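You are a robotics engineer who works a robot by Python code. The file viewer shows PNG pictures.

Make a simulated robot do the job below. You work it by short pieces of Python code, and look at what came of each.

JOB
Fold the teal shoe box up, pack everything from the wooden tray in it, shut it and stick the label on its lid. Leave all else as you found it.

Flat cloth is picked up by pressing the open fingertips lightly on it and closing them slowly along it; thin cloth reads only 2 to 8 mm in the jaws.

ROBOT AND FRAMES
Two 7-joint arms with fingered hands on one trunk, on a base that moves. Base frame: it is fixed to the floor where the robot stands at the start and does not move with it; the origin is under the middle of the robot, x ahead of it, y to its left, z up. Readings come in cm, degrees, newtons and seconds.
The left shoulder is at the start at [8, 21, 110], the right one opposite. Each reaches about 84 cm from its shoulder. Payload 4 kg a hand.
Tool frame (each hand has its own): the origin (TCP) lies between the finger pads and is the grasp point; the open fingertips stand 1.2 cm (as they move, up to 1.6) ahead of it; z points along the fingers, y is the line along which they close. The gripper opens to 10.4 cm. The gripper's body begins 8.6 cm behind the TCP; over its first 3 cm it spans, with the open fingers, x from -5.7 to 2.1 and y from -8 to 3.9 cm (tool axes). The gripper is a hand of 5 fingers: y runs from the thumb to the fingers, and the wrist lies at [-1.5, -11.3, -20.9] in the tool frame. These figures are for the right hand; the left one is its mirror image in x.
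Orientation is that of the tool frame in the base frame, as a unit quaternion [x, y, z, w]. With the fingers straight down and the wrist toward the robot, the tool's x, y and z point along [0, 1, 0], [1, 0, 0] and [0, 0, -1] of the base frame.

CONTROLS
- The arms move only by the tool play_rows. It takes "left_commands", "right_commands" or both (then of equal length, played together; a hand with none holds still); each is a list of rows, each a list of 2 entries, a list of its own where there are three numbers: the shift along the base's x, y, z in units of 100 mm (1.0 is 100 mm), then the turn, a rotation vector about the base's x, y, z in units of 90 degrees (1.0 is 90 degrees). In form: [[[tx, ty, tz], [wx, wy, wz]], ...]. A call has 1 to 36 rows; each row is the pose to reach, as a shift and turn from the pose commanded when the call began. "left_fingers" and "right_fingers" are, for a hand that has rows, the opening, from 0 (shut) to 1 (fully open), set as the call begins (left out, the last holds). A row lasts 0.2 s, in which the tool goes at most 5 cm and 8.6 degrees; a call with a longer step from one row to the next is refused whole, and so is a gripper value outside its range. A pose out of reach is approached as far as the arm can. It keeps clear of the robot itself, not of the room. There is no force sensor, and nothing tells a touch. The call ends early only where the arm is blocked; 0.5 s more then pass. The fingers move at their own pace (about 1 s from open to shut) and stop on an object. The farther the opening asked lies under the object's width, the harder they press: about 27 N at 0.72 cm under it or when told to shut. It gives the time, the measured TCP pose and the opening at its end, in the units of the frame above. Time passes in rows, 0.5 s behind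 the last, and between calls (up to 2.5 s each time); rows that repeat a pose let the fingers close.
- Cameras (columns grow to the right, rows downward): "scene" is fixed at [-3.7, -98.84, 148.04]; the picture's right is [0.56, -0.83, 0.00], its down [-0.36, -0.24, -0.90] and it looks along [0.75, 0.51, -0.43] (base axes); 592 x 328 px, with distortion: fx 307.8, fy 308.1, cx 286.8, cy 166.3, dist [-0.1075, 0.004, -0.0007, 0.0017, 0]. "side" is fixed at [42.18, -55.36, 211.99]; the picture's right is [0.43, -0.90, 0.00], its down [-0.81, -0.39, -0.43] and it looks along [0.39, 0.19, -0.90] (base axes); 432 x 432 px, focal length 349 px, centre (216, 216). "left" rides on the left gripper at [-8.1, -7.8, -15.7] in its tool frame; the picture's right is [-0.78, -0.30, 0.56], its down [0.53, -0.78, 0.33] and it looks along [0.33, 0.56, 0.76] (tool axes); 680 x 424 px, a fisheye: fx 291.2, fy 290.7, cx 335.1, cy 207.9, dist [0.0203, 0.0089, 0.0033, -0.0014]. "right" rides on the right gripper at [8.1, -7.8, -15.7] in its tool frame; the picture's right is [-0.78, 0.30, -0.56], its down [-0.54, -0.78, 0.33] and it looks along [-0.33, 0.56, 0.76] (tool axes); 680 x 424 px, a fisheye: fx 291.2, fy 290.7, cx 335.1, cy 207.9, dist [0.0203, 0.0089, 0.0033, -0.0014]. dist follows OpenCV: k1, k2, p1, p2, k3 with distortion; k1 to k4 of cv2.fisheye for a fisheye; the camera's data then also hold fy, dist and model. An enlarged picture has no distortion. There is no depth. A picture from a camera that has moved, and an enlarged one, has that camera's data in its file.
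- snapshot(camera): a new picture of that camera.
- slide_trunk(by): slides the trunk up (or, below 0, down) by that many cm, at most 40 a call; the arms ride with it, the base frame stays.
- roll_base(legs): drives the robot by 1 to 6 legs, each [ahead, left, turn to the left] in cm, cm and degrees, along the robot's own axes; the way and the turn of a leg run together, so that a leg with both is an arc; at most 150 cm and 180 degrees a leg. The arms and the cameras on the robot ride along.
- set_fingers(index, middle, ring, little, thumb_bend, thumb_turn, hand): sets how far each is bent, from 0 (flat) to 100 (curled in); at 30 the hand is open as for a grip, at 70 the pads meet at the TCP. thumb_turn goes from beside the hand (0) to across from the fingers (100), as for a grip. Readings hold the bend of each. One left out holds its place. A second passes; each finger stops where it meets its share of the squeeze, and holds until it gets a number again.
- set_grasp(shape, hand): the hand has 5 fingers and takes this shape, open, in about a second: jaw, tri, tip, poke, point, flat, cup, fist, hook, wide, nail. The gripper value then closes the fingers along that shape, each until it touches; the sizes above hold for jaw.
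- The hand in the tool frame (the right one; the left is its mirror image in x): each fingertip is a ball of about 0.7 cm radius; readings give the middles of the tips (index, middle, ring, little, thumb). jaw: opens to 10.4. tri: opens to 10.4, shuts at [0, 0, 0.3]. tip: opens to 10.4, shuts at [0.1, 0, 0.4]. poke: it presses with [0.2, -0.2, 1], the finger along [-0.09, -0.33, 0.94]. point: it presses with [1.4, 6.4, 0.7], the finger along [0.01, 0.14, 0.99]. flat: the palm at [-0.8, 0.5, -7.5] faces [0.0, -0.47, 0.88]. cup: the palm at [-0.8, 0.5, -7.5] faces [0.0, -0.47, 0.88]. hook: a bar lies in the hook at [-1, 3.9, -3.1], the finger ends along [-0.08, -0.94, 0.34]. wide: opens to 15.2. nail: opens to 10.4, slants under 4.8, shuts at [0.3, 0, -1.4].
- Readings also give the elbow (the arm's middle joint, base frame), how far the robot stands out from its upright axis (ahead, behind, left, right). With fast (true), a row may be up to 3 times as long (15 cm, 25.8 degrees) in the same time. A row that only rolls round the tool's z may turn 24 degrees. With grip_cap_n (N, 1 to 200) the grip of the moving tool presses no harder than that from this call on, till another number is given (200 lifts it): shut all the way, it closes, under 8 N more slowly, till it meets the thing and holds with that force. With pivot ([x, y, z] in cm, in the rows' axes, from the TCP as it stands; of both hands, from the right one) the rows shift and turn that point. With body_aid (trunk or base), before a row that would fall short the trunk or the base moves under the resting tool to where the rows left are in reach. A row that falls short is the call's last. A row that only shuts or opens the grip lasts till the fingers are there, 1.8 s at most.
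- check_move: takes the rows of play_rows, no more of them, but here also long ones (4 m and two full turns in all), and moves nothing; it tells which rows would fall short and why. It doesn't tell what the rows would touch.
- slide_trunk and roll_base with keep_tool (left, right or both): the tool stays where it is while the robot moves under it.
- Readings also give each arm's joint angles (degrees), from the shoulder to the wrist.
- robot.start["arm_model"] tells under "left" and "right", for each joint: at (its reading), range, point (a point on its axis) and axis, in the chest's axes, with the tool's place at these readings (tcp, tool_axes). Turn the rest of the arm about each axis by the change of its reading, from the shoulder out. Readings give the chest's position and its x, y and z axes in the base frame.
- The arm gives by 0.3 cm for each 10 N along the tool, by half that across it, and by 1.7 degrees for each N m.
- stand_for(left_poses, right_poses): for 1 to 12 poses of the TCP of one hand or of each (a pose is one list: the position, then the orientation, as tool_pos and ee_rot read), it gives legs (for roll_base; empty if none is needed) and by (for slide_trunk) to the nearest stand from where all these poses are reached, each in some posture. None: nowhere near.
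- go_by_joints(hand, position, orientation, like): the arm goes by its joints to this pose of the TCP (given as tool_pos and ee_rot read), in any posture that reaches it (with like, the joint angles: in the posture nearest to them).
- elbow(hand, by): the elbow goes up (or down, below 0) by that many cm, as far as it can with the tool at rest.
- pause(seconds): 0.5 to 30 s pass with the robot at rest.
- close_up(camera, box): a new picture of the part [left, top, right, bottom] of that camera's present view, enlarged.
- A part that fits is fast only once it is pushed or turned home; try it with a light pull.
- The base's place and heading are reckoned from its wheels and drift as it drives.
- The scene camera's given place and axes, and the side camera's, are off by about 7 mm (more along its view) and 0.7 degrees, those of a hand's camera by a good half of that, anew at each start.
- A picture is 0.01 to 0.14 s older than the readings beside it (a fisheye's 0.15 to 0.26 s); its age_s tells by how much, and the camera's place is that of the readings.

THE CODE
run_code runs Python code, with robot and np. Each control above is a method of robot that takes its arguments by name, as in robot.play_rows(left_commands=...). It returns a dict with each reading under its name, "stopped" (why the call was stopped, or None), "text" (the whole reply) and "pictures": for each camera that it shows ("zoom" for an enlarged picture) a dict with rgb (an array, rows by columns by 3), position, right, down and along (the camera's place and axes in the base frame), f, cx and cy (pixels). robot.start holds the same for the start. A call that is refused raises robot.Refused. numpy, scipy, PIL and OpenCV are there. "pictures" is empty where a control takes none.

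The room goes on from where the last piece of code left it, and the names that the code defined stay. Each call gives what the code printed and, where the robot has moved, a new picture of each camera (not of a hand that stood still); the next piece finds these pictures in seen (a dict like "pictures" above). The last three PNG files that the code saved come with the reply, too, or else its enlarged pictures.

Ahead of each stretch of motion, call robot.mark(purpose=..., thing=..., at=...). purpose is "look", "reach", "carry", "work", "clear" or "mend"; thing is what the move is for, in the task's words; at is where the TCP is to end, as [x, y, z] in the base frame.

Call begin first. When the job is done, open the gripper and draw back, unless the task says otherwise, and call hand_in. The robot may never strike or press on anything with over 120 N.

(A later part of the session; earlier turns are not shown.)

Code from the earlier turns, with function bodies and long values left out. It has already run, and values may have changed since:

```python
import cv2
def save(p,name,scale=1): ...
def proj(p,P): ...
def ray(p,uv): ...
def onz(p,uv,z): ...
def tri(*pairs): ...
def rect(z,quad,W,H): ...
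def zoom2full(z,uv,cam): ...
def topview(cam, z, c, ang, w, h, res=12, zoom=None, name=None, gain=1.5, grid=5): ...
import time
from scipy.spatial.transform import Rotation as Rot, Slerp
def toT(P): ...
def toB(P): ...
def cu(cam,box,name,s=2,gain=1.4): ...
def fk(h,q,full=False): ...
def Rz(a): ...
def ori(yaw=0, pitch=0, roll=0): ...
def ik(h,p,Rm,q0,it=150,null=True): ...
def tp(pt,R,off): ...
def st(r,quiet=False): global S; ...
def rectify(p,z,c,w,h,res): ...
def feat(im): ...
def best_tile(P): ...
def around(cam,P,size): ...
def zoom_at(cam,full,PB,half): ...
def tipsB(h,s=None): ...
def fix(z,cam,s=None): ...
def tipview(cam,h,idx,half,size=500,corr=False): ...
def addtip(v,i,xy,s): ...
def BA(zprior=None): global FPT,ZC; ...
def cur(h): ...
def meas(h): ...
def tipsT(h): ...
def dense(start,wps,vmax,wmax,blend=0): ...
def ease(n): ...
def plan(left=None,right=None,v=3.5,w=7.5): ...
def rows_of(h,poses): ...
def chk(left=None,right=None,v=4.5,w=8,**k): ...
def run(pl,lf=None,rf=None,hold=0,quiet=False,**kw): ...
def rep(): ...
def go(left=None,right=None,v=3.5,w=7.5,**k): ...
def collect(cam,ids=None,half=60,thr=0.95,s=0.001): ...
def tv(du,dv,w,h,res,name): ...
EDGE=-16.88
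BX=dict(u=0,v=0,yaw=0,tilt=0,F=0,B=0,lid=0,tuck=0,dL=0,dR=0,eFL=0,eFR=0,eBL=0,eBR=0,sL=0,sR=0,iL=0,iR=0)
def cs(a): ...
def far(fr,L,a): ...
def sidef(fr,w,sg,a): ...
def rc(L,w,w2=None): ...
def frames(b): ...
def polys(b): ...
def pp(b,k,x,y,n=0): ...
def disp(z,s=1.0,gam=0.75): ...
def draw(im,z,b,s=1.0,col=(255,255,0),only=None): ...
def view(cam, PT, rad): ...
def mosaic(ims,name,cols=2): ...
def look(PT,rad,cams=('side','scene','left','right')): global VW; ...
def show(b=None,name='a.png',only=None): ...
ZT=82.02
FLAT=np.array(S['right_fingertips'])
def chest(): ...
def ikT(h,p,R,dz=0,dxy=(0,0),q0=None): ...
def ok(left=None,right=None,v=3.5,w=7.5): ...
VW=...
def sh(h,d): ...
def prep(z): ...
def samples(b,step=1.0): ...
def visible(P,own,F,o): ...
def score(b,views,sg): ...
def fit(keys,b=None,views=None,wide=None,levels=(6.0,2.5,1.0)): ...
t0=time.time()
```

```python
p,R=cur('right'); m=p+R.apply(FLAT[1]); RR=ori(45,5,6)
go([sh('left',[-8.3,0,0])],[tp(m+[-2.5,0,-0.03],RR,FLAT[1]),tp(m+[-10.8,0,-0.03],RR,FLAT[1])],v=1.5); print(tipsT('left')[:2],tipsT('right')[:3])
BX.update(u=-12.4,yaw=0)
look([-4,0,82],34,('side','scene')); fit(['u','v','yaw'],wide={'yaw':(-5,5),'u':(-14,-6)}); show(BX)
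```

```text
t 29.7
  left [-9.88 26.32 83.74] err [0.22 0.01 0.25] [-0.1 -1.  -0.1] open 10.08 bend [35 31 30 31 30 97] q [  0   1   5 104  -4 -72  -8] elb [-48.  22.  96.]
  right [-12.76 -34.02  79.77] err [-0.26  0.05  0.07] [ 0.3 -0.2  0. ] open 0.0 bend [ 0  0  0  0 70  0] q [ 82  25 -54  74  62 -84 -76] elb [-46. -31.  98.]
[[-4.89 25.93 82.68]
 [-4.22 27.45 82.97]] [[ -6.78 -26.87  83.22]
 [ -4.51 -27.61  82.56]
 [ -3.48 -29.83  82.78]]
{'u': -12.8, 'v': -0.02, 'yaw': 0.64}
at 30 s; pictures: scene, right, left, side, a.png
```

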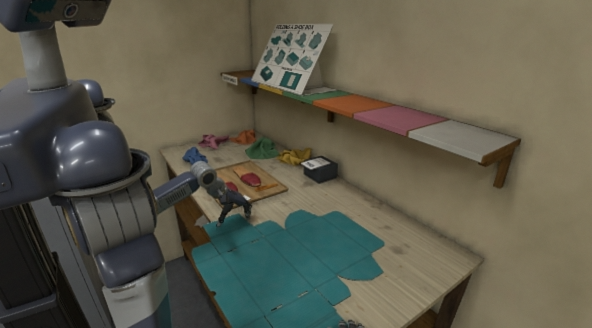

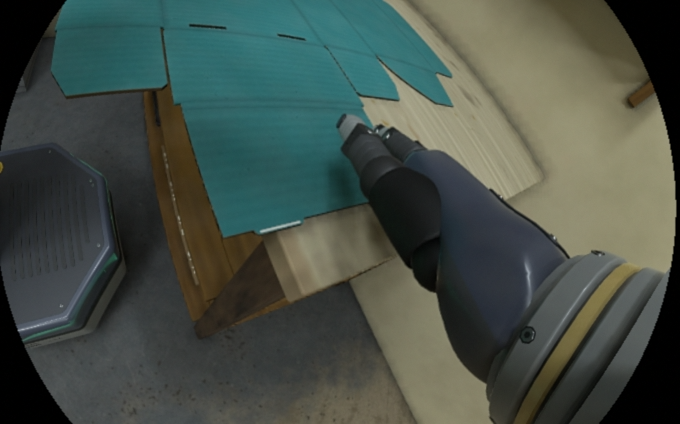

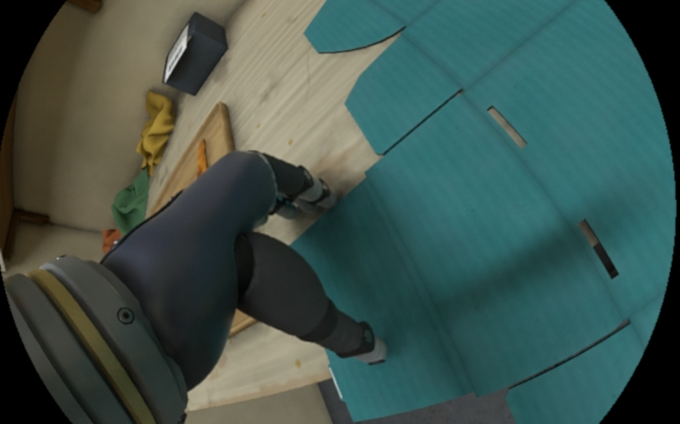

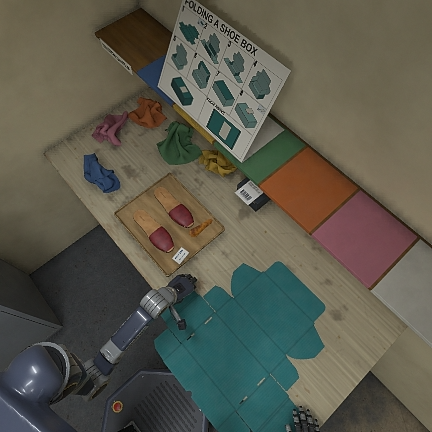

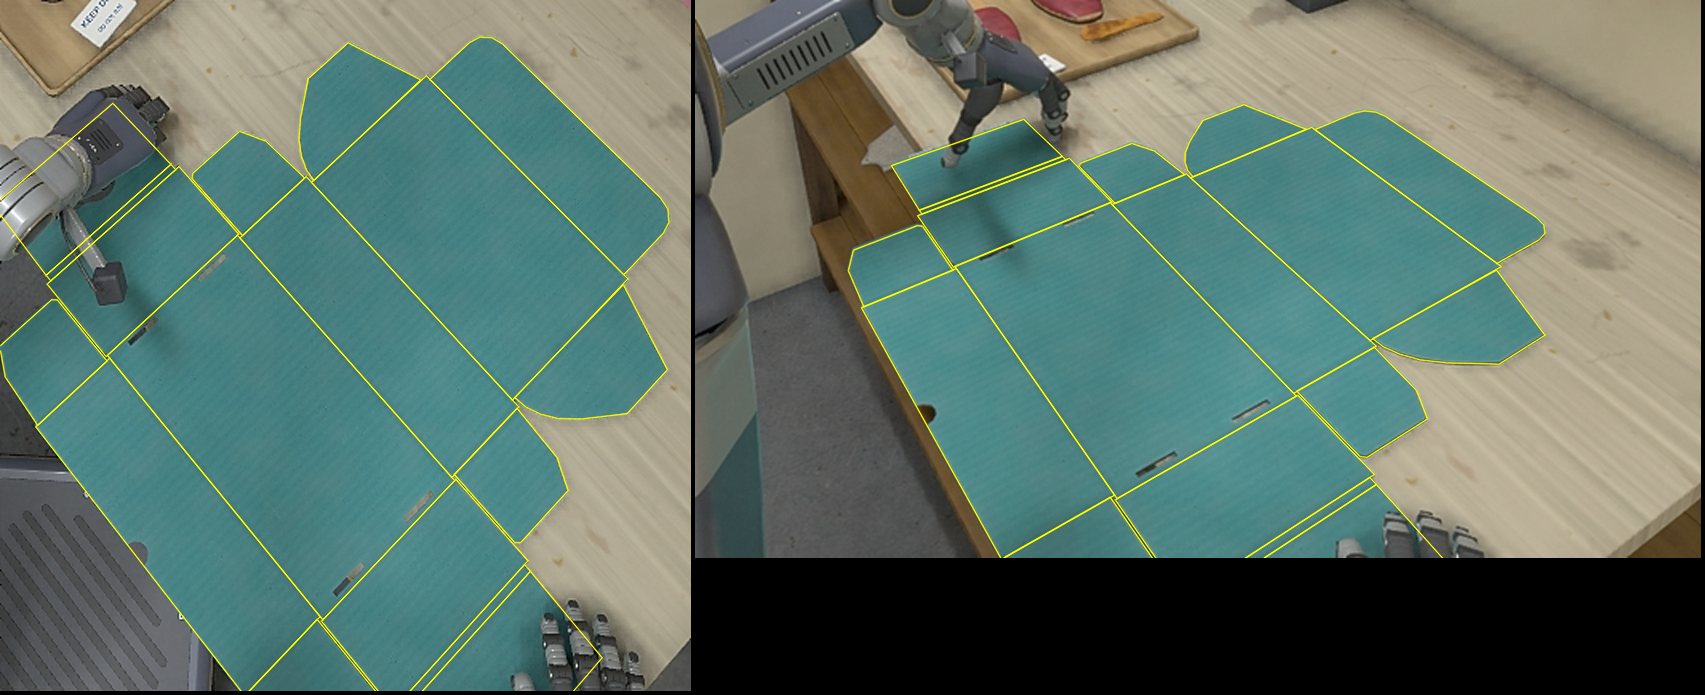

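```python
MCP=np.array([[0.6,2.6,-7.0],[-1.2,3.1,-7.4],[-2.9,2.6,-7.4],[-4.4,1.6,-7.6]]); L1=[4.6,5.1,4.8,3.9]; L2=[3.8,4.1,4.0,3.3]
def handpts(h,tips):
    tips=np.array(tips,float).copy()
    if h=='left': tips[:,0]*=-1
    out=[]
    def cap(nm,a,b,ra,rb,n):
        for t in np.linspace(0,1,n): out.append((nm,np.array(a)*(1-t)+np.array(b)*t,ra*(1-t)+rb*t))
    for i,nm in enumerate(['ind','mid','ring','lit']):
        d=tips[i]-MCP[i]; D=np.linalg.norm(d); e=d/D; a=min((L1[i]**2-L2[i]**2+D*D)/(2*D),L1[i]); hh=np.sqrt(max(L1[i]**2-a*a,0))
        nrm=np.array([0,e[2],-e[1]]); nrm/=np.linalg.norm(nrm); pip=MCP[i]+a*e+hh*nrm
        cap(nm+'P',MCP[i],pip,1.05,0.95,5); cap(nm+'D',pip,tips[i]*0.7+pip*0.3,0.9,0.85,4); out.append((nm+'T',tips[i],0.72))
        cap('palm',[-1.5+0.6*(MCP[i][0]+1.9),-4.5,-12.0],MCP[i]+[0,-0.8,-0.5],2.1,1.35,7)
    tb=np.array([0.4,-2.5,-8.8]); d=tips[4]-tb; D=np.linalg.norm(d); e=d/D; side=np.array([0.,-1,0]) if tips[4][1]<2 else np.array([1.,0,0]); side=side-e*(side@e); side/=np.linalg.norm(side)
    mid=tb+0.48*d+side*np.sqrt(max(5.0**2-(D/2)**2,0.1))
    cap('thB',tb,mid,1.8,1.25,5); cap('thD',mid,tips[4]*0.75+mid*0.25,1.1,1.0,4); out.append(('thT',tips[4],0.85))
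    cap('flange',[-1.5,-7.0,-15.1],[-1.5,-9,-17.8],3.6,3.6,3); out.append(('wrist',np.array([-1.5,-11.35,-20.9]),4.7))
    cap('cam',[2,-9,-17.5],[8.4,-8.5,-16.7],0.9,0.9,4); out.append(('cam',np.array([8.5,-8.5,-16.7]),2.2))
    N=[o[0] for o in out]; P=np.array([o[1] for o in out]); r=np.array([o[2] for o in out])
    if h=='left': P[:,0]*=-1
    return N,P,r
def hs(h,pose,tips=None):
    N,P,r=handpts(h,S[h+'_fingertips'] if tips is None else tips); return N,pose[1].apply(P)+pose[0],r
def pdist(P,fr,pl):
    H=P-fr[0]; x,y,zz=H@fr[1],H@fr[2],H@fr[3]; pl=np.array(pl,float); q=np.roll(pl,-1,0); ins=np.ones(len(P),bool); dm=np.full(len(P),1e9)
    for a,c in zip(pl,q):
        e=c-a; ins&=(e[0]*(y-a[1])-e[1]*(x-a[0]))>0; t=np.clip(((x-a[0])*e[0]+(y-a[1])*e[1])/(e@e),0,1); dm=np.minimum(dm,np.hypot(x-a[0]-t*e[0],y-a[1]-t*e[1]))
    return np.hypot(np.where(ins,0,dm),zz),zz
def clr(h,pose,b,tips=None,lim=1.0,other=None):
    N,P,r=hs(h,pose,tips); res=[]
    for k,(fr,pl) in frames(b).items():
        d,zz=pdist(P,fr,pl); d=d-r-0.1; i=d.argmin()
        if d[i]<lim: res.append('%s:%s %.1f%s'%(k,N[i],d[i],'i' if zz[i]>0 else 'o'))
    d=np.linalg.norm(np.stack([np.maximum(EDGE-P[:,0],0),np.maximum(-35.0-P[:,1],0),np.maximum(P[:,2]-ZT,0)+np.maximum(ZT-3-P[:,2],0)],1),axis=1)-r; i=d.argmin()
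    if d[i]<lim: res.append('table:%s %.1f'%(N[i],d[i]))
    if other is not None:
        N2,P2,r2=other; D=np.linalg.norm(P[:,None]-P2[None],axis=2)-r[:,None]-r2[None]; i,j=np.unravel_index(D.argmin(),D.shape)
        if D[i,j]<lim+2: res.append('HAND:%s-%s %.1f'%(N[i],N2[j],D[i,j]))
    return ', '.join(res)
def drawhand(im,z,sp,s):
    N,P,r=sp; PB=toB(P); uv=(proj(z,PB)+.5)*s-.5; d=(PB-z['position'])@z['along']
    for a,b_,c in zip(uv,d,r):
        if b_>3 and np.abs(a).max()<4000: cv2.circle(im,(int(a[0]),int(a[1])),int(z['f']*s*c/b_),(255,0,255),1)
    return im
za=view('scene',meas('left')[0]+[-3,0,10],16); zb=view('side',[-8,-24,86],12); zc=view('right',meas('left')[0]+[-3,0,10],18)
mosaic([drawhand(disp(za,1.7),za,hs('left',meas('left')),1.7),drawhand(disp(zb,1.5),zb,hs('right',meas('right')),1.5),drawhand(disp(zc,1),zc,hs('left',meas('left')),1)],'a.png')
HALF=np.array([[-0.62, 3.27, 0.35], [1.1, 3.36, 0.37], [2.72, 3.41, 0.01], [4.2, 3.6, -1.21], [-0.01, -3.33, 0.23]])
def rotp(pose,pv,ax,a): Q=Rot.from_rotvec(np.array(ax,float)*np.radians(a)); return (pv+Q.apply(pose[0]-pv),Q*pose[1])
LH=(np.array([-16.55,1,83.05]),ori(-15,0)); PV=np.array([EDGE,0,ZT])
def droop(t): 
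    b={**BX,'tilt':t}; z=pp(b,'B',0,0)[2]-ZT; b['B']=-t-np.degrees(np.arcsin(z/31.9)); return b
for t in (0,25,32):
    b=droop(t); print(t,b['B'],clr('left',rotp(LH,PV,[0,-1,0],t),b,HALF))
    for v in (-23.5,-20,-16,-13,-10.5):
        print('   ',v,clr('right',tp((2.5+(v+23.5)*0.1,v,83.3),ori(75,15),FLAT[1]),b,FLAT))
```

```text
0 -0.17961088825683333 base:midT -0.3i, F:thT 0.2i, table:midT -0.1
    -23.5 table:indT 0.5
    -20 eBR:indT 0.3i, table:indT 0.5
    -16 eBR:indT 0.3i, table:indT 0.5
    -13 B:indT 0.3i, lid:midT 0.4i, eBR:indT 0.3i, dR:midT 0.5i, table:indT 0.5
    -10.5 B:indT 0.3i, lid:midT 0.4i, dR:ringT 1.0i, table:indT 0.5
25 -34.29715286965801 base:midT -0.3i, F:thT 0.2i
    -23.5 table:indT 0.5
    -20 table:indT 0.5
    -16 eBR:indP -0.0o, dR:ringD 0.5o, table:indT 0.5
    -13 eBR:indP -0.9o, dR:ringD -0.6o, table:indT 0.5
    -10.5 B:midP 0.2o, lid:ringD 0.1o, eBR:palm -1.2i, dR:ringP -1.0i, table:indT 0.5
32 -43.634568173789326 base:midT -0.3i, F:thT 0.2i
    -23.5 table:indT 0.5
    -20 table:indT 0.5
    -16 eBR:indP 0.9o, dR:ringD 0.9o, table:indT 0.5
    -13 eBR:indP -0.2o, dR:ringP -0.3o, table:indT 0.5
    -10.5 lid:ringD 0.7o, eBR:palm -1.3o, dR:ringP -0.7o, table:indT 0.5
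at 30 s; pictures: a.png
```

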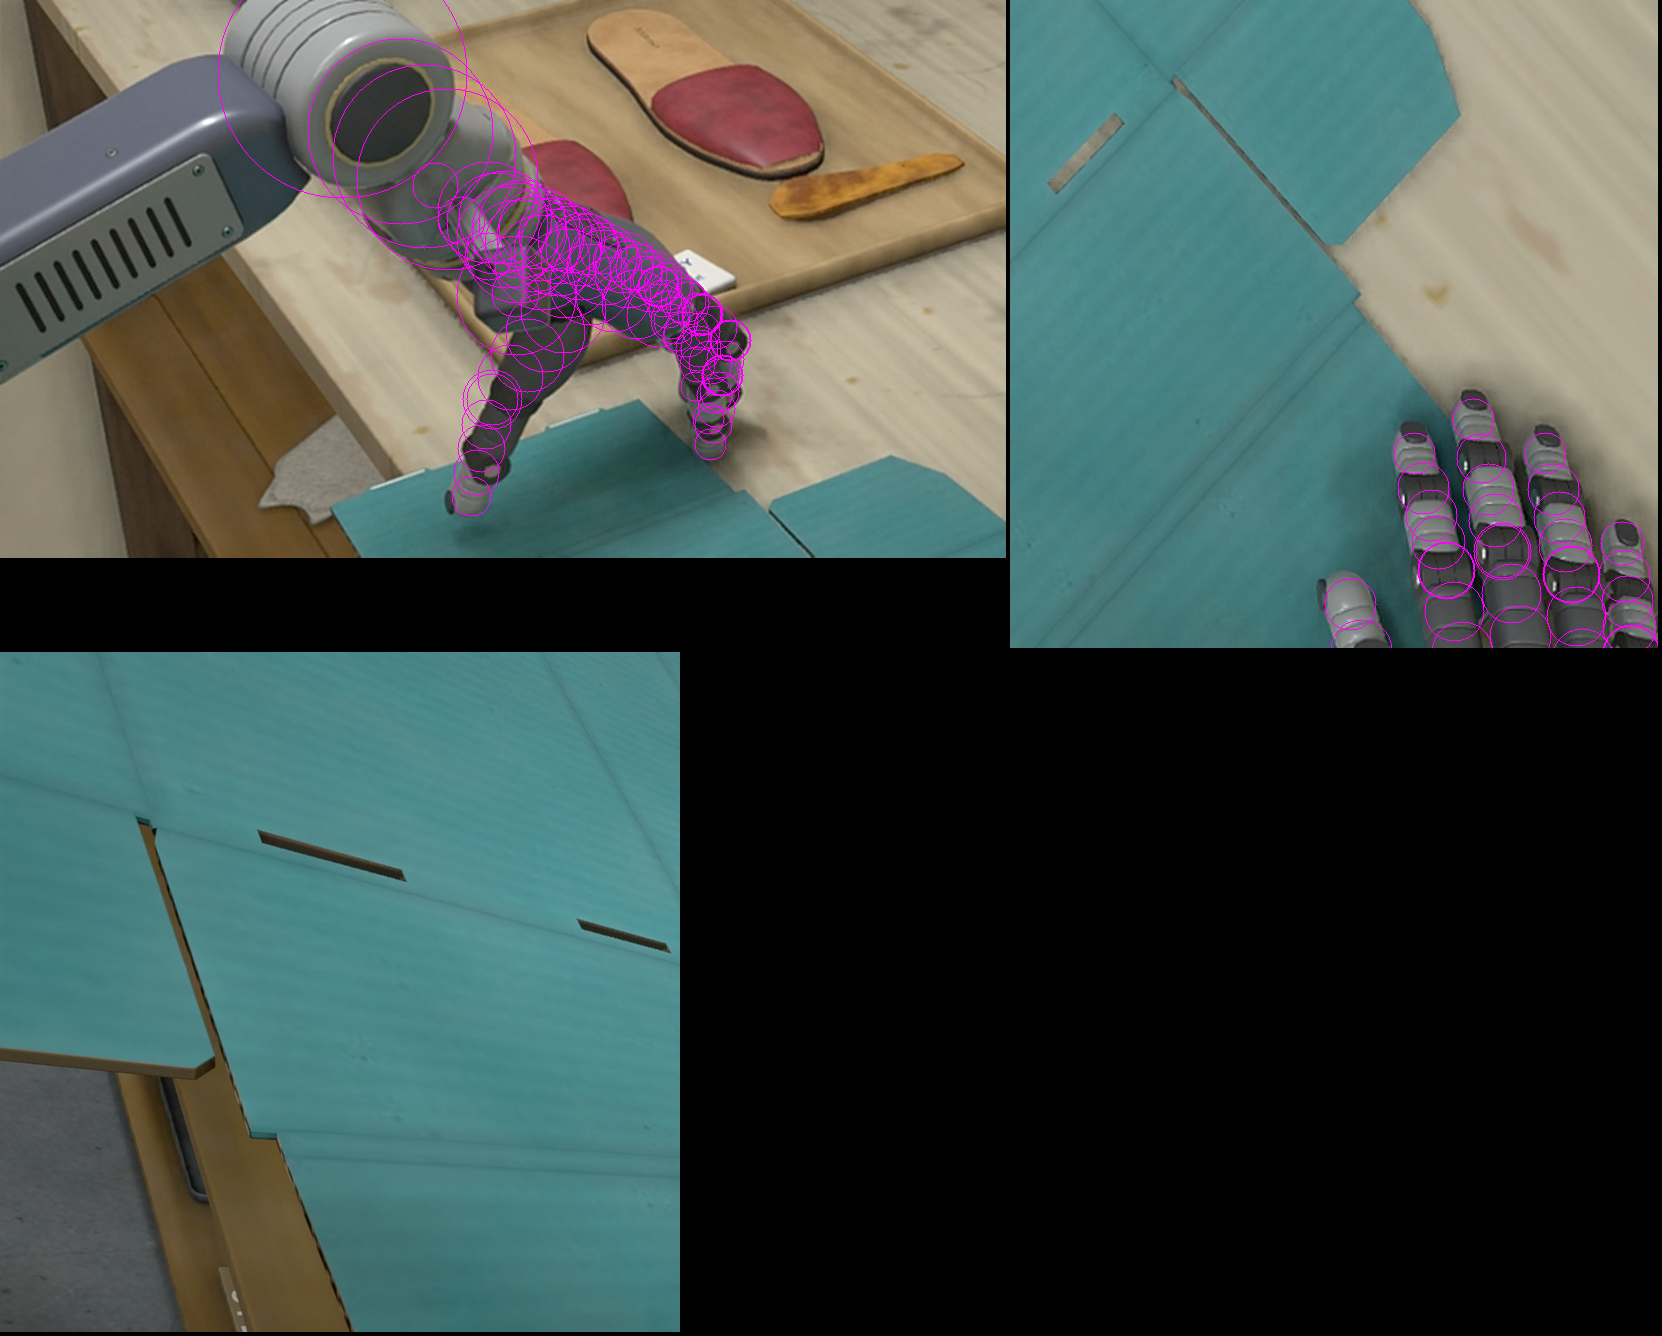

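```python
Lw=[sh('left',[0.5,-1,2.5]),(np.array([-15.5,4,86.2]),LH[1]),(LH[0]+[0,0,1.8],LH[1]),LH]
p,R=cur('right'); PRE=tp((2.6,-23.8,83.5),ori(73,15),FLAT[1])
Rw=[sh('right',[1,0,1.5]),tp((1.5,-24.5,84.3),ori(68,13),FLAT[1]),PRE]
if ok(Lw,Rw,v=2.8):
    robot.mark(purpose='reach',thing='teal shoe box',at=toB(LH[0]).tolist())
    go(Lw,Rw,v=2.8,lf=0.5); print(tipsT('left'))
    look([-4,0,82],34,('side','scene')); fit(['u','v','yaw'])
    Lw=[rotp(LH,PV,[0,-1,0],t) for t in np.linspace(0,22,6)[1:]]
    if ok(Lw):
        robot.mark(purpose='work',thing='teal shoe box',at=toB(Lw[-1][0]).tolist())
        go(Lw,w=4); print(tipsT('left'))
        BX.update(droop(22)); look([-4,0,86],34); fit(['u','v','yaw','tilt','B','lid'],wide={'tilt':(0,28),'B':(-40,5)}); show(BX)
```

```text
t 32.8
  left [-16.53   0.98  83.53] err [ 0.02 -0.02  0.48] [-0.1 -0.5 -0. ] open 5.17 bend [ 50  50  50  50  50 100] q [-23  -3 -18 105 -17 -68  27] elb [-49.  24.  96.]
  right [ -1.51 -32.76  79.02] err [-0.32  0.08  0.04] [ 0.   0.  -0.1] open 0.0 bend [ 0  0  0  0 70  0] q [  43   53  -45   18   88  -85 -116] elb [-30. -36. 107.]
[[-13.48  -0.41  83.14]
 [-13.02   1.21  83.18]
 [-12.53   2.69  83.5 ]
 [-12.13   4.16  84.7 ]
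 [-19.81   1.85  83.2 ]]
{'u': -13.16, 'v': -0.05, 'yaw': 1.26}
t 34.5
  left [-17.18   1.09  83.44] err [-0.22  0.09  0.34] [ 0.1 -0.1 -0.3] open 5.2 bend [ 50  50  50  50  50 100] q [-26 -16 -23 103 -52 -46  50] elb [-55.  27.  98.]
  right [ -1.49 -32.77  79.01] err [-0.3   0.08  0.03] [ 0.   0.  -0.1] open 0.0 bend [ 0  0  0  0 70  0] q [  43   53  -45   18   88  -85 -115] elb [-30. -36. 107.]
[[-14.26  -0.41  84.2 ]
 [-13.77   1.32  84.42]
 [-13.44   2.78  84.89]
 [-13.51   4.24  86.16]
 [-19.97   2.06  81.9 ]]
{'u': -13.13, 'v': -0.11, 'yaw': 1.34, 'tilt': 21.61, 'B': -2.0, 'lid': 0.0}
at 35 s; pictures: scene, right, left, side, a.png
```

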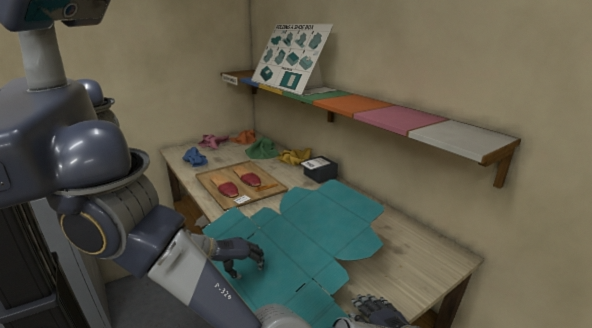

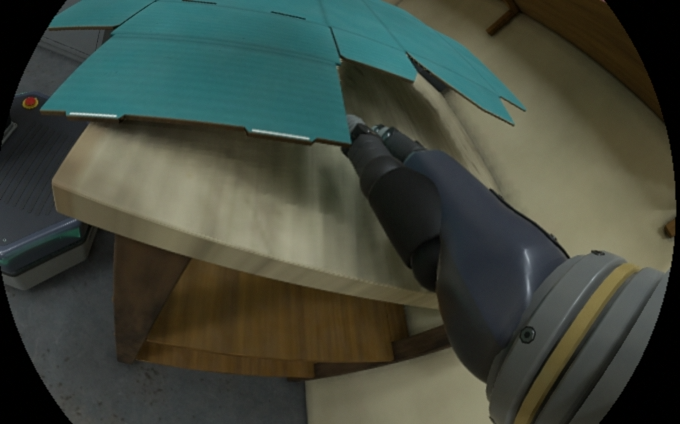

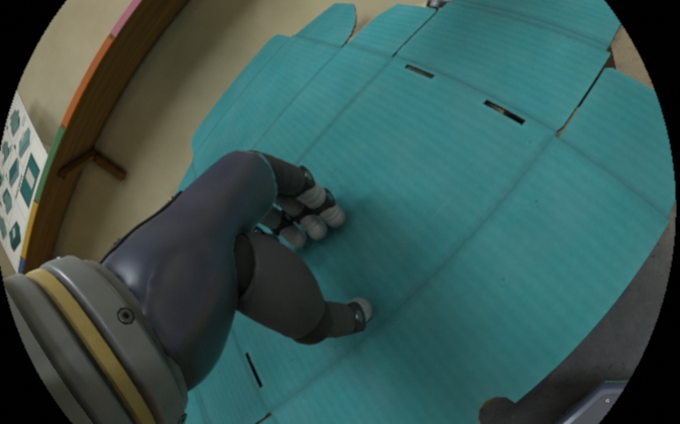

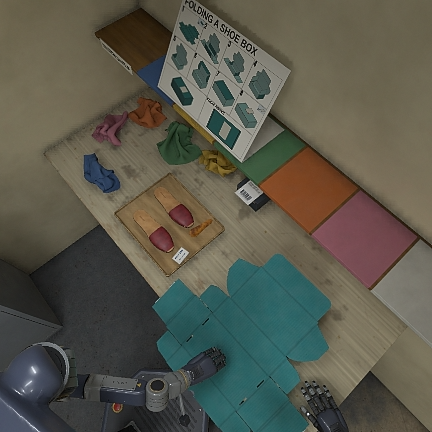

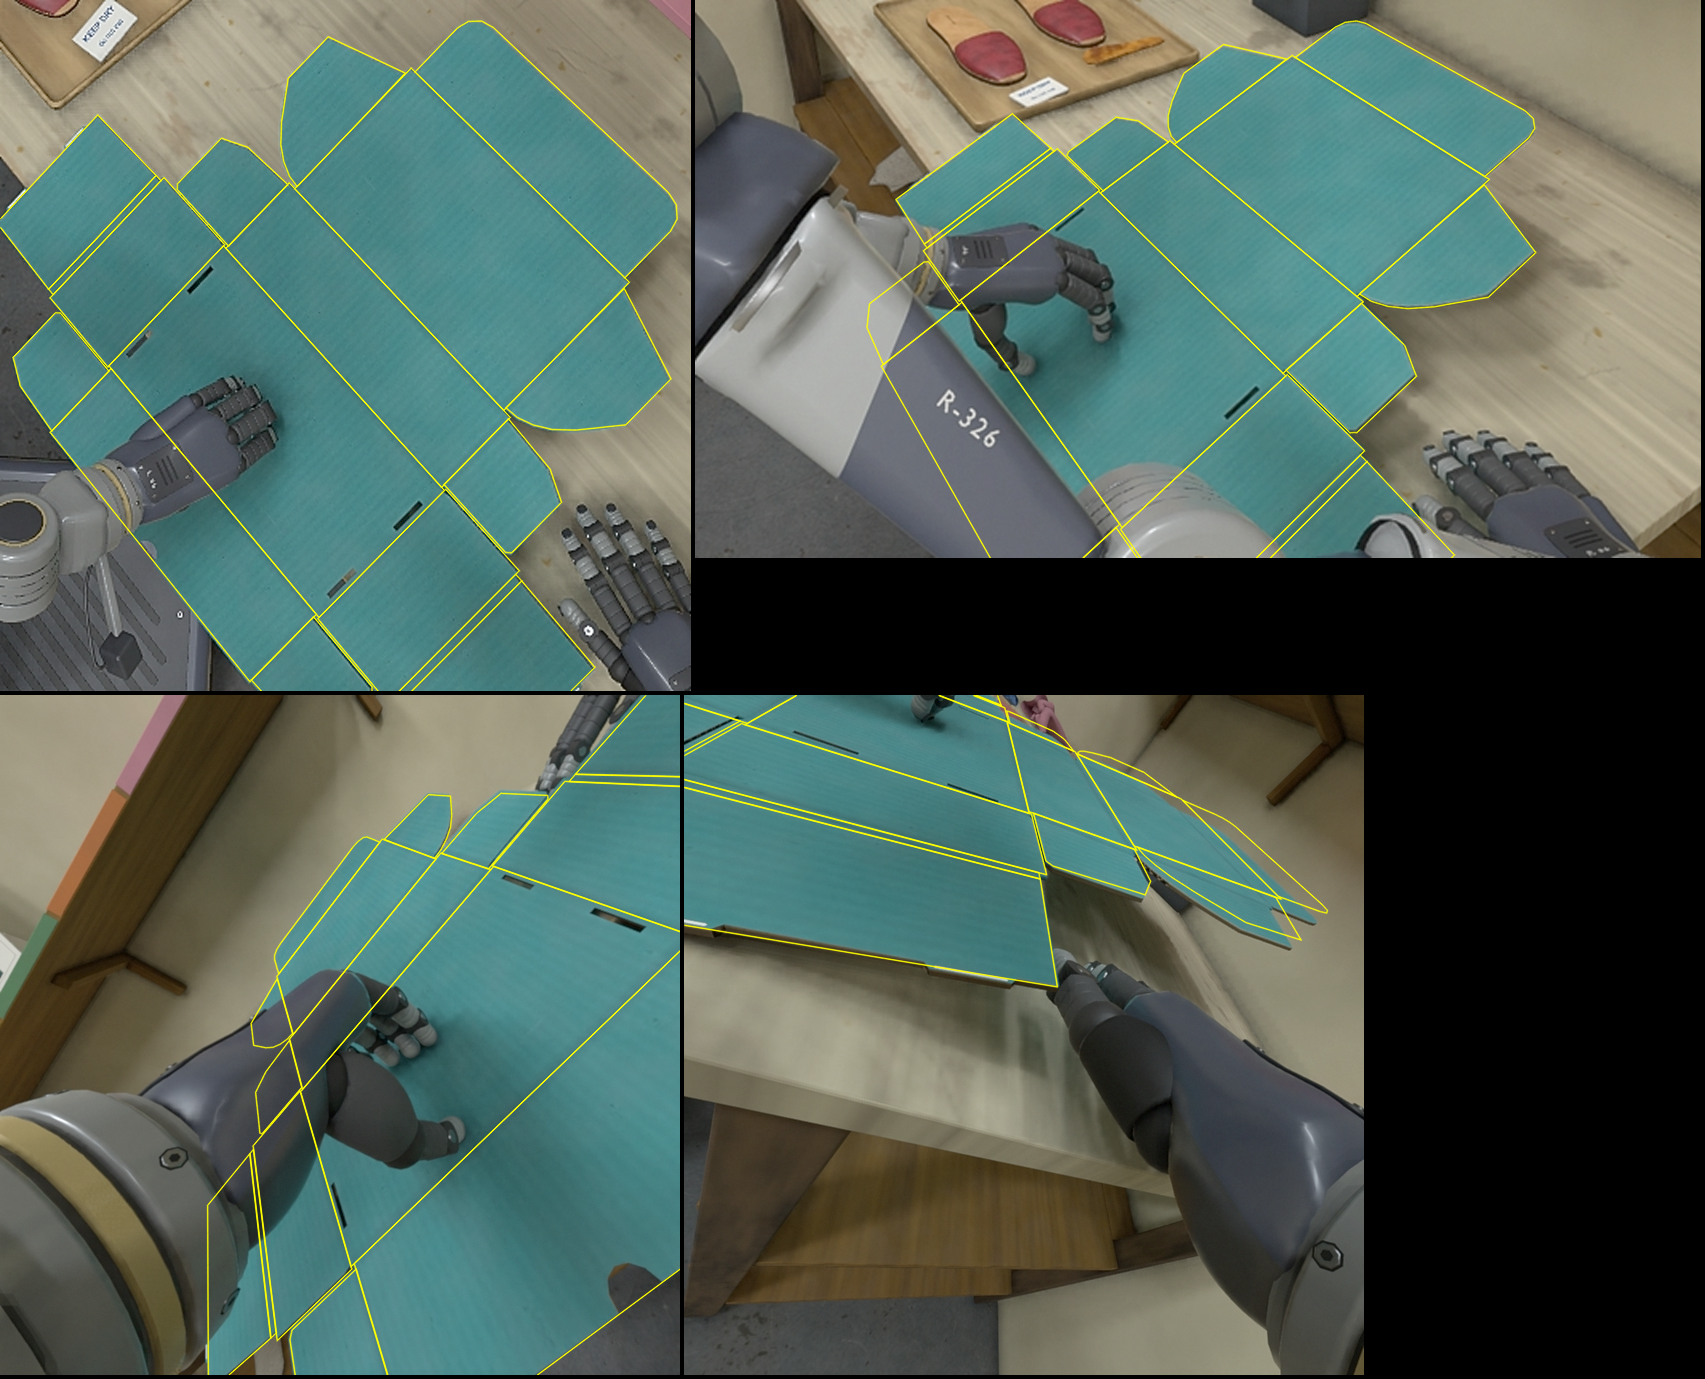

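```python
def touch(h,b,k,x,y,R,tips,ref=1,pan=None,side=-1,gap=0.0):
    # hand with finger ref over panel point (x,y), on the outer side (side=-1), just touching the panels pan
    F=frames(b); fr=F[k][0]; N,P,r=handpts(h,tips); P=R.apply(P-np.array(tips[ref])); p0=fr[0]+x*fr[1]+y*fr[2]; n=fr[3]*side
    d=14.0
    for it in range(60):
        Q=P+p0+d*n; D=np.min([pdist(Q,*F[kk])[0] for kk in (pan or [k])],axis=0)-r-0.1-gap; m=D.min()
        if m<0.01: break
        d-=m
    return (p0+d*n-R.apply(tips[ref]),R),N[D.argmin()]
FLAT=np.array(S['right_fingertips']); print(FLAT)
b0={**BX,'tilt':0}
ENT=[tp((4,-17,85.5),ori(74,24),FLAT[1]),tp((5.5,-8,88.0),ori(76,35,-10),FLAT[1])]
for q in ENT: print('entry',clr('right',q,BX,FLAT))
LH2=(np.array([-14.6,1,82.75]),ori(-15,-1))
def backpose(th,gap=0):
    b={**b0,'B':th,'lid':0}; f=np.clip((th-30)/70,0,1)
    return touch('right',b,'lid',3.5,-7,ori(76+22*f,35-10*f,-10-15*f),FLAT,pan=['B','lid','eBR','dR'],gap=gap),b
for th in (35,50,65,80,90,100,110,120,130):
    (q,nm),b=backpose(th); qq,e,mg,pts=ikT('right',*q)
    print(th,nm,q[0]+q[1].apply(FLAT[1]),'|',clr('right',q,b,FLAT,other=hs('left',LH2,HALF)),'| L:',clr('left',LH2,b,HALF),'|',np.round(qq),round(e,1))
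```

```text
[[ 1.18  9.56 -2.46]
 [-0.97 10.57 -1.95]
 [-3.27  9.8  -2.47]
 [-5.59  7.7  -3.73]
 [ 3.99  5.55 -4.7 ]]
entry eBR:thT 0.5o
entry B:indP 0.3o, lid:indP 0.3o, eBR:palm -0.4o, dR:midP 0.4o, iR:cam 0.2i
35 palm [ 6.96 -6.64 85.85] | B:thD 0.6o, eBR:palm 0.0o, dR:palm 0.9o, table:thB 0.1 | L: base:midT -0.6i, table:midT -0.4 | [  18.   56.   -6.    2.   80.  -80. -140.] 12.5
50 thB [ 6.02 -6.66 88.48] | B:thD 0.1o, lid:thD 0.7o, eBR:thB 0.0o, dR:palm 0.9o | L: base:midT -0.6i, table:midT -0.4 | [  18.   58.   -8.    2.   79.  -83. -140.] 2.8
65 thD [ 4.49 -6.69 90.9 ] | B:thD -0.0o, lid:thT 0.1o, eBR:thD 0.0o, dR:thD 0.1o | L: base:midT -0.6i, table:midT -0.4 | [  23.   51.  -24.   18.   88.  -86. -131.] 0.0
80 thT [ 2.16 -6.75 93.03] | B:thT 0.5o, lid:thT 0.0o, eBR:thD 0.7o, dR:thT 0.0o | L: base:midT -0.6i, table:midT -0.4 | [  30.   48.  -37.   32.   94.  -86. -127.] 0.0
90 thT [ 0.18 -6.79 94.12] | lid:thT 0.0o, dR:thT 0.0o | L: base:midT -0.6i, table:midT -0.4 | [  35.   47.  -44.   40.   97.  -87. -125.] 0.0
100 thT [-2.08 -6.85 94.83] | lid:thT 0.0o, dR:thT -0.0o | L: base:midT -0.6i, table:midT -0.4 | [  40.   46.  -50.   47.   99.  -87. -124.] 0.0
110 thT [-4.22 -6.9  95.2 ] | lid:thT 0.0o, dR:thT -0.0o | L: base:midT -0.6i, B:ringP 0.7i, table:midT -0.4 | [  46.   44.  -55.   55.  100.  -86. -122.] 0.0
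120 thT [-6.51 -6.95 95.14] | lid:thT 0.0o, dR:thT -0.0o | L: base:midT -0.6i, B:ringP -0.2i, lid:ringP -0.1i, table:midT -0.4 | [  52.   41.  -60.   62.  100.  -85. -120.] 0.0
130 thT [-8.86 -7.01 94.6 ] | lid:thT 0.0o, dR:thT -0.0o | L: base:midT -0.6i, B:ringP -1.0o, lid:flange -2.3i, tuck:wrist -3.9i, table:midT -0.4 | [  58.   39.  -65.   67.   99.  -85. -119.] 0.0
at 35 s; pictures: none, as the robot has not moved
```

```python
robot.mark(purpose='reach',thing='teal shoe box',at=toB([0,-12,92]).tolist())
st(robot.slide_trunk(by=-8,keep_tool='both')); rep()
st(robot.set_fingers(hand='right',thumb_bend=15,thumb_turn=0)); rep(); print(S['right_fingertips'])
FLAT=np.array(S['right_fingertips'])
look([-4,0,86],34,('side','scene')); fit(['u','v','yaw','tilt','B','lid'])
za=view('side',tipsT('right')[4],10); zb=view('scene',tipsT('right')[4],10)
mosaic([drawhand(disp(za,1.5),za,hs('right',meas('right')),1.5),disp(zb,1.5)],'a.png')
```

```text
t 36.3 stopped: None
  left T [-17.03   1.03  83.5 ] open 5.24 jaw q [-28 -13 -24 116 -44 -59  38] elb [-54.  27.  90.]
  right T [ -1.43 -32.86  79.11] open 0.0 flat q [ 52  52 -48  40  88 -90 -99] elb [-33. -38.  99.]
t 36.3
  left [-17.03   1.03  83.5 ] err [-0.07  0.03  0.4 ] [-0.  -0.2 -0.2] open 5.24 bend [ 51  50  50  50  50 100] q [-28 -13 -24 116 -44 -59  38] elb [-54.  27.  90.]
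  right [ -1.43 -32.86  79.11] err [-0.24 -0.01  0.13] [ 0.   0.  -0.1] open 0.0 bend [ 0  0  0  0 70  0] q [ 52  52 -48  40  88 -90 -99] elb [-33. -38.  99.]
t 37.5 stopped: None
  left T [-17.06   1.01  83.53] open 5.23 jaw q [-28 -13 -24 116 -44 -59  38] elb [-54.  27.  89.]
  right T [ -1.51 -32.73  79.19] open 11.39 fingers q [ 52  52 -48  40  88 -90 -99] elb [-33. -38.  99.]
t 37.5
  left [-17.06   1.01  83.53] err [-0.1   0.01  0.43] [-0.2 -0.2 -0.3] open 5.23 bend [ 50  50  50  50  51 100] q [-28 -13 -24 116 -44 -59  38] elb [-54.  27.  89.]
  right [ -1.51 -32.73  79.19] err [-0.32  0.12  0.21] [ 0.   0.  -0.1] open 11.39 bend [ 0  0  0  0 32  3] q [ 52  52 -48  40  88 -90 -99] elb [-33. -38.  99.]
[[1.18, 9.56, -2.46], [-0.97, 10.57, -1.95], [-3.27, 9.8, -2.47], [-5.59, 7.7, -3.73], [9.69, 0.77, -6.34]]
{'u': -13.34, 'v': -0.14, 'yaw': 1.26, 'tilt': 22.01, 'B': -2.0, 'lid': 0.0}
at 38 s; pictures: scene, right, side, a.png
```

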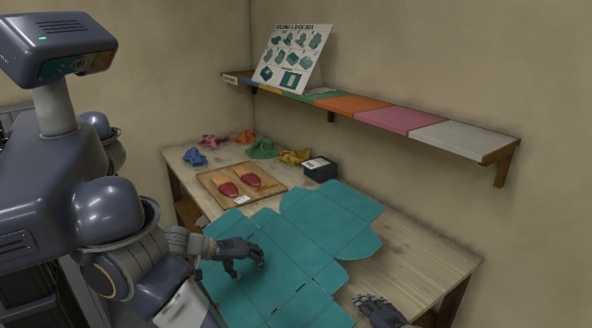

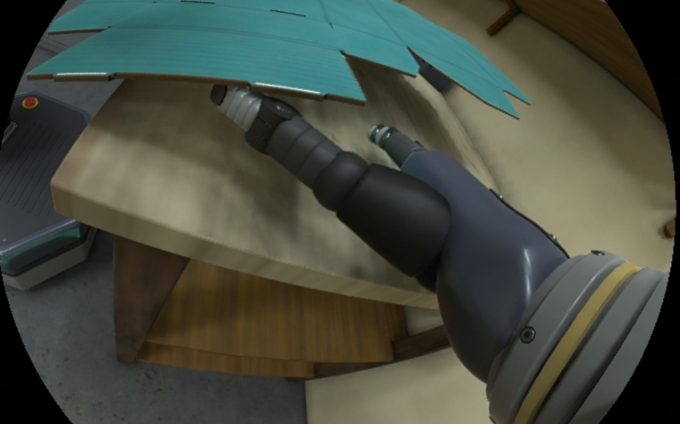

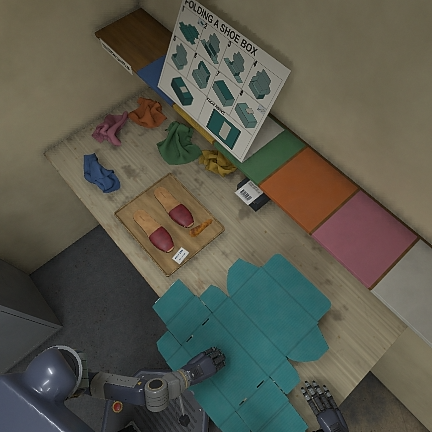

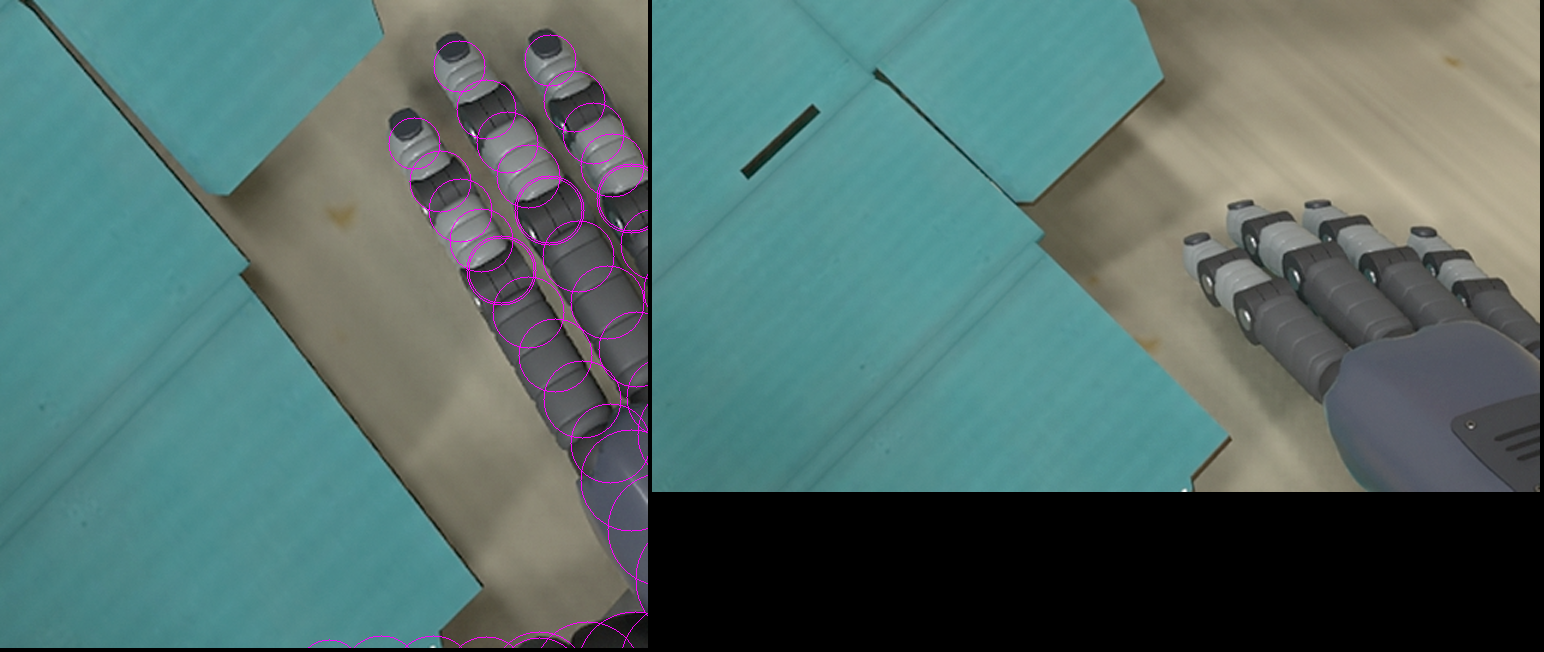

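```python
print(tipsT('right')[4],clr('right',meas('right'),BX))
robot.mark(purpose='mend',thing='teal shoe box',at=S['right_tool_pos'])
st(robot.set_fingers(hand='right',thumb_bend=58),True); rep(); print(S['right_fingertips'])
FLAT=np.array(S['right_fingertips'])
look([-4,0,86],34,('side','scene','right')); fit(['u','v','yaw','tilt','B','lid','sR','iR']); show(BX)
def backpose(th,tilt,r=3.0,gap=0):
    b={**BX,'tilt':tilt,'B':th-tilt,'lid':0}; f=np.clip((th-40)/60,0,1)
    return touch('right',b,'lid',r,-9.5,ori(80+12*f,25,-15+10*f),FLAT,ref=4,pan=['B','lid','eBR','dR'],gap=gap),b
for th,t in ((38,40),(45,25),(52,12),(60,0),(80,0),(90,0),(100,0),(110,0),(120,0)):
    (q,nm),b=backpose(th,t); qq,e,mg,pts=ikT('right',*q)
    print(th,nm,q[0]+q[1].apply(FLAT[4]),'|',clr('right',q,b,FLAT,other=hs('left',LH2,HALF)),'|',np.round(qq),round(e,1))
print(np.round(ikT('left',*rotp(LH,PV,[0,-1,0],40))[0]))
```

```text
[-11.03 -30.74  85.52] iR:thD -0.1i
t 39.0
  left [-17.14   0.88  83.39] err [-0.18 -0.12  0.29] [-0.1 -0.2 -0.3] open 5.21 bend [ 50  50  50  50  50 100] q [-28 -13 -24 116 -44 -59  38] elb [-54.  27.  89.]
  right [ -1.52 -32.73  79.19] err [-0.32  0.12  0.21] [ 0.   0.  -0.1] open 12.04 bend [ 0  0  0  0 40 11] q [ 52  52 -48  40  88 -90 -99] elb [-33. -38.  99.]
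[[1.18, 9.56, -2.46], [-0.97, 10.57, -1.95], [-3.27, 9.8, -2.47], [-5.59, 7.7, -3.73], [9.85, 0.34, -7.02]]
{'u': -13.34, 'v': -0.2, 'yaw': 1.34, 'tilt': 22.36, 'B': -2.0, 'lid': -2.25, 'sR': 2.25, 'iR': -1.38}
38 cam [ 5.2  -9.24 91.28] | dR:cam 0.0o | [   8.   75.  -11.    2.   78.  -74. -118.] 3.0
45 cam [ 6.65 -9.22 90.23] | dR:cam 0.0o | [   7.   78.  -13.    2.   81.  -74. -122.] 15.3
52 cam [ 6.76 -9.22 89.52] | dR:cam 0.0o | [   6.   80.  -14.    2.   82.  -75. -124.] 17.9
60 cam [ 5.52 -9.26 89.2 ] | dR:cam 0.0o | [   6.   79.  -15.    2.   82.  -76. -124.] 16.8
80 cam [-0.22 -9.39 92.92] | dR:cam 0.0o | [  13.   64.  -28.   21.   88.  -83. -103.] 0.0
90 cam [-3.64 -9.47 93.62] | lid:thT 0.6o, dR:cam 0.0o | [ 20.  59. -39.  37.  95. -84. -95.] 0.0
100 thT [-6.28 -9.53 93.61] | lid:thT -0.0o, dR:cam 0.7o | [ 24.  56. -46.  45.  98. -84. -92.] 0.0
110 thT [-8.26 -9.58 93.25] | lid:thT -0.0o | [ 28.  53. -50.  52.  99. -83. -89.] 0.0
120 thT [-10.15  -9.62  92.55] | lid:thT -0.0o | [ 32.  50. -53.  58.  99. -81. -88.] 0.0
[-33. -20. -24. 108. -80. -47.  68.]
at 39 s; pictures: scene, right, side, a.png
```

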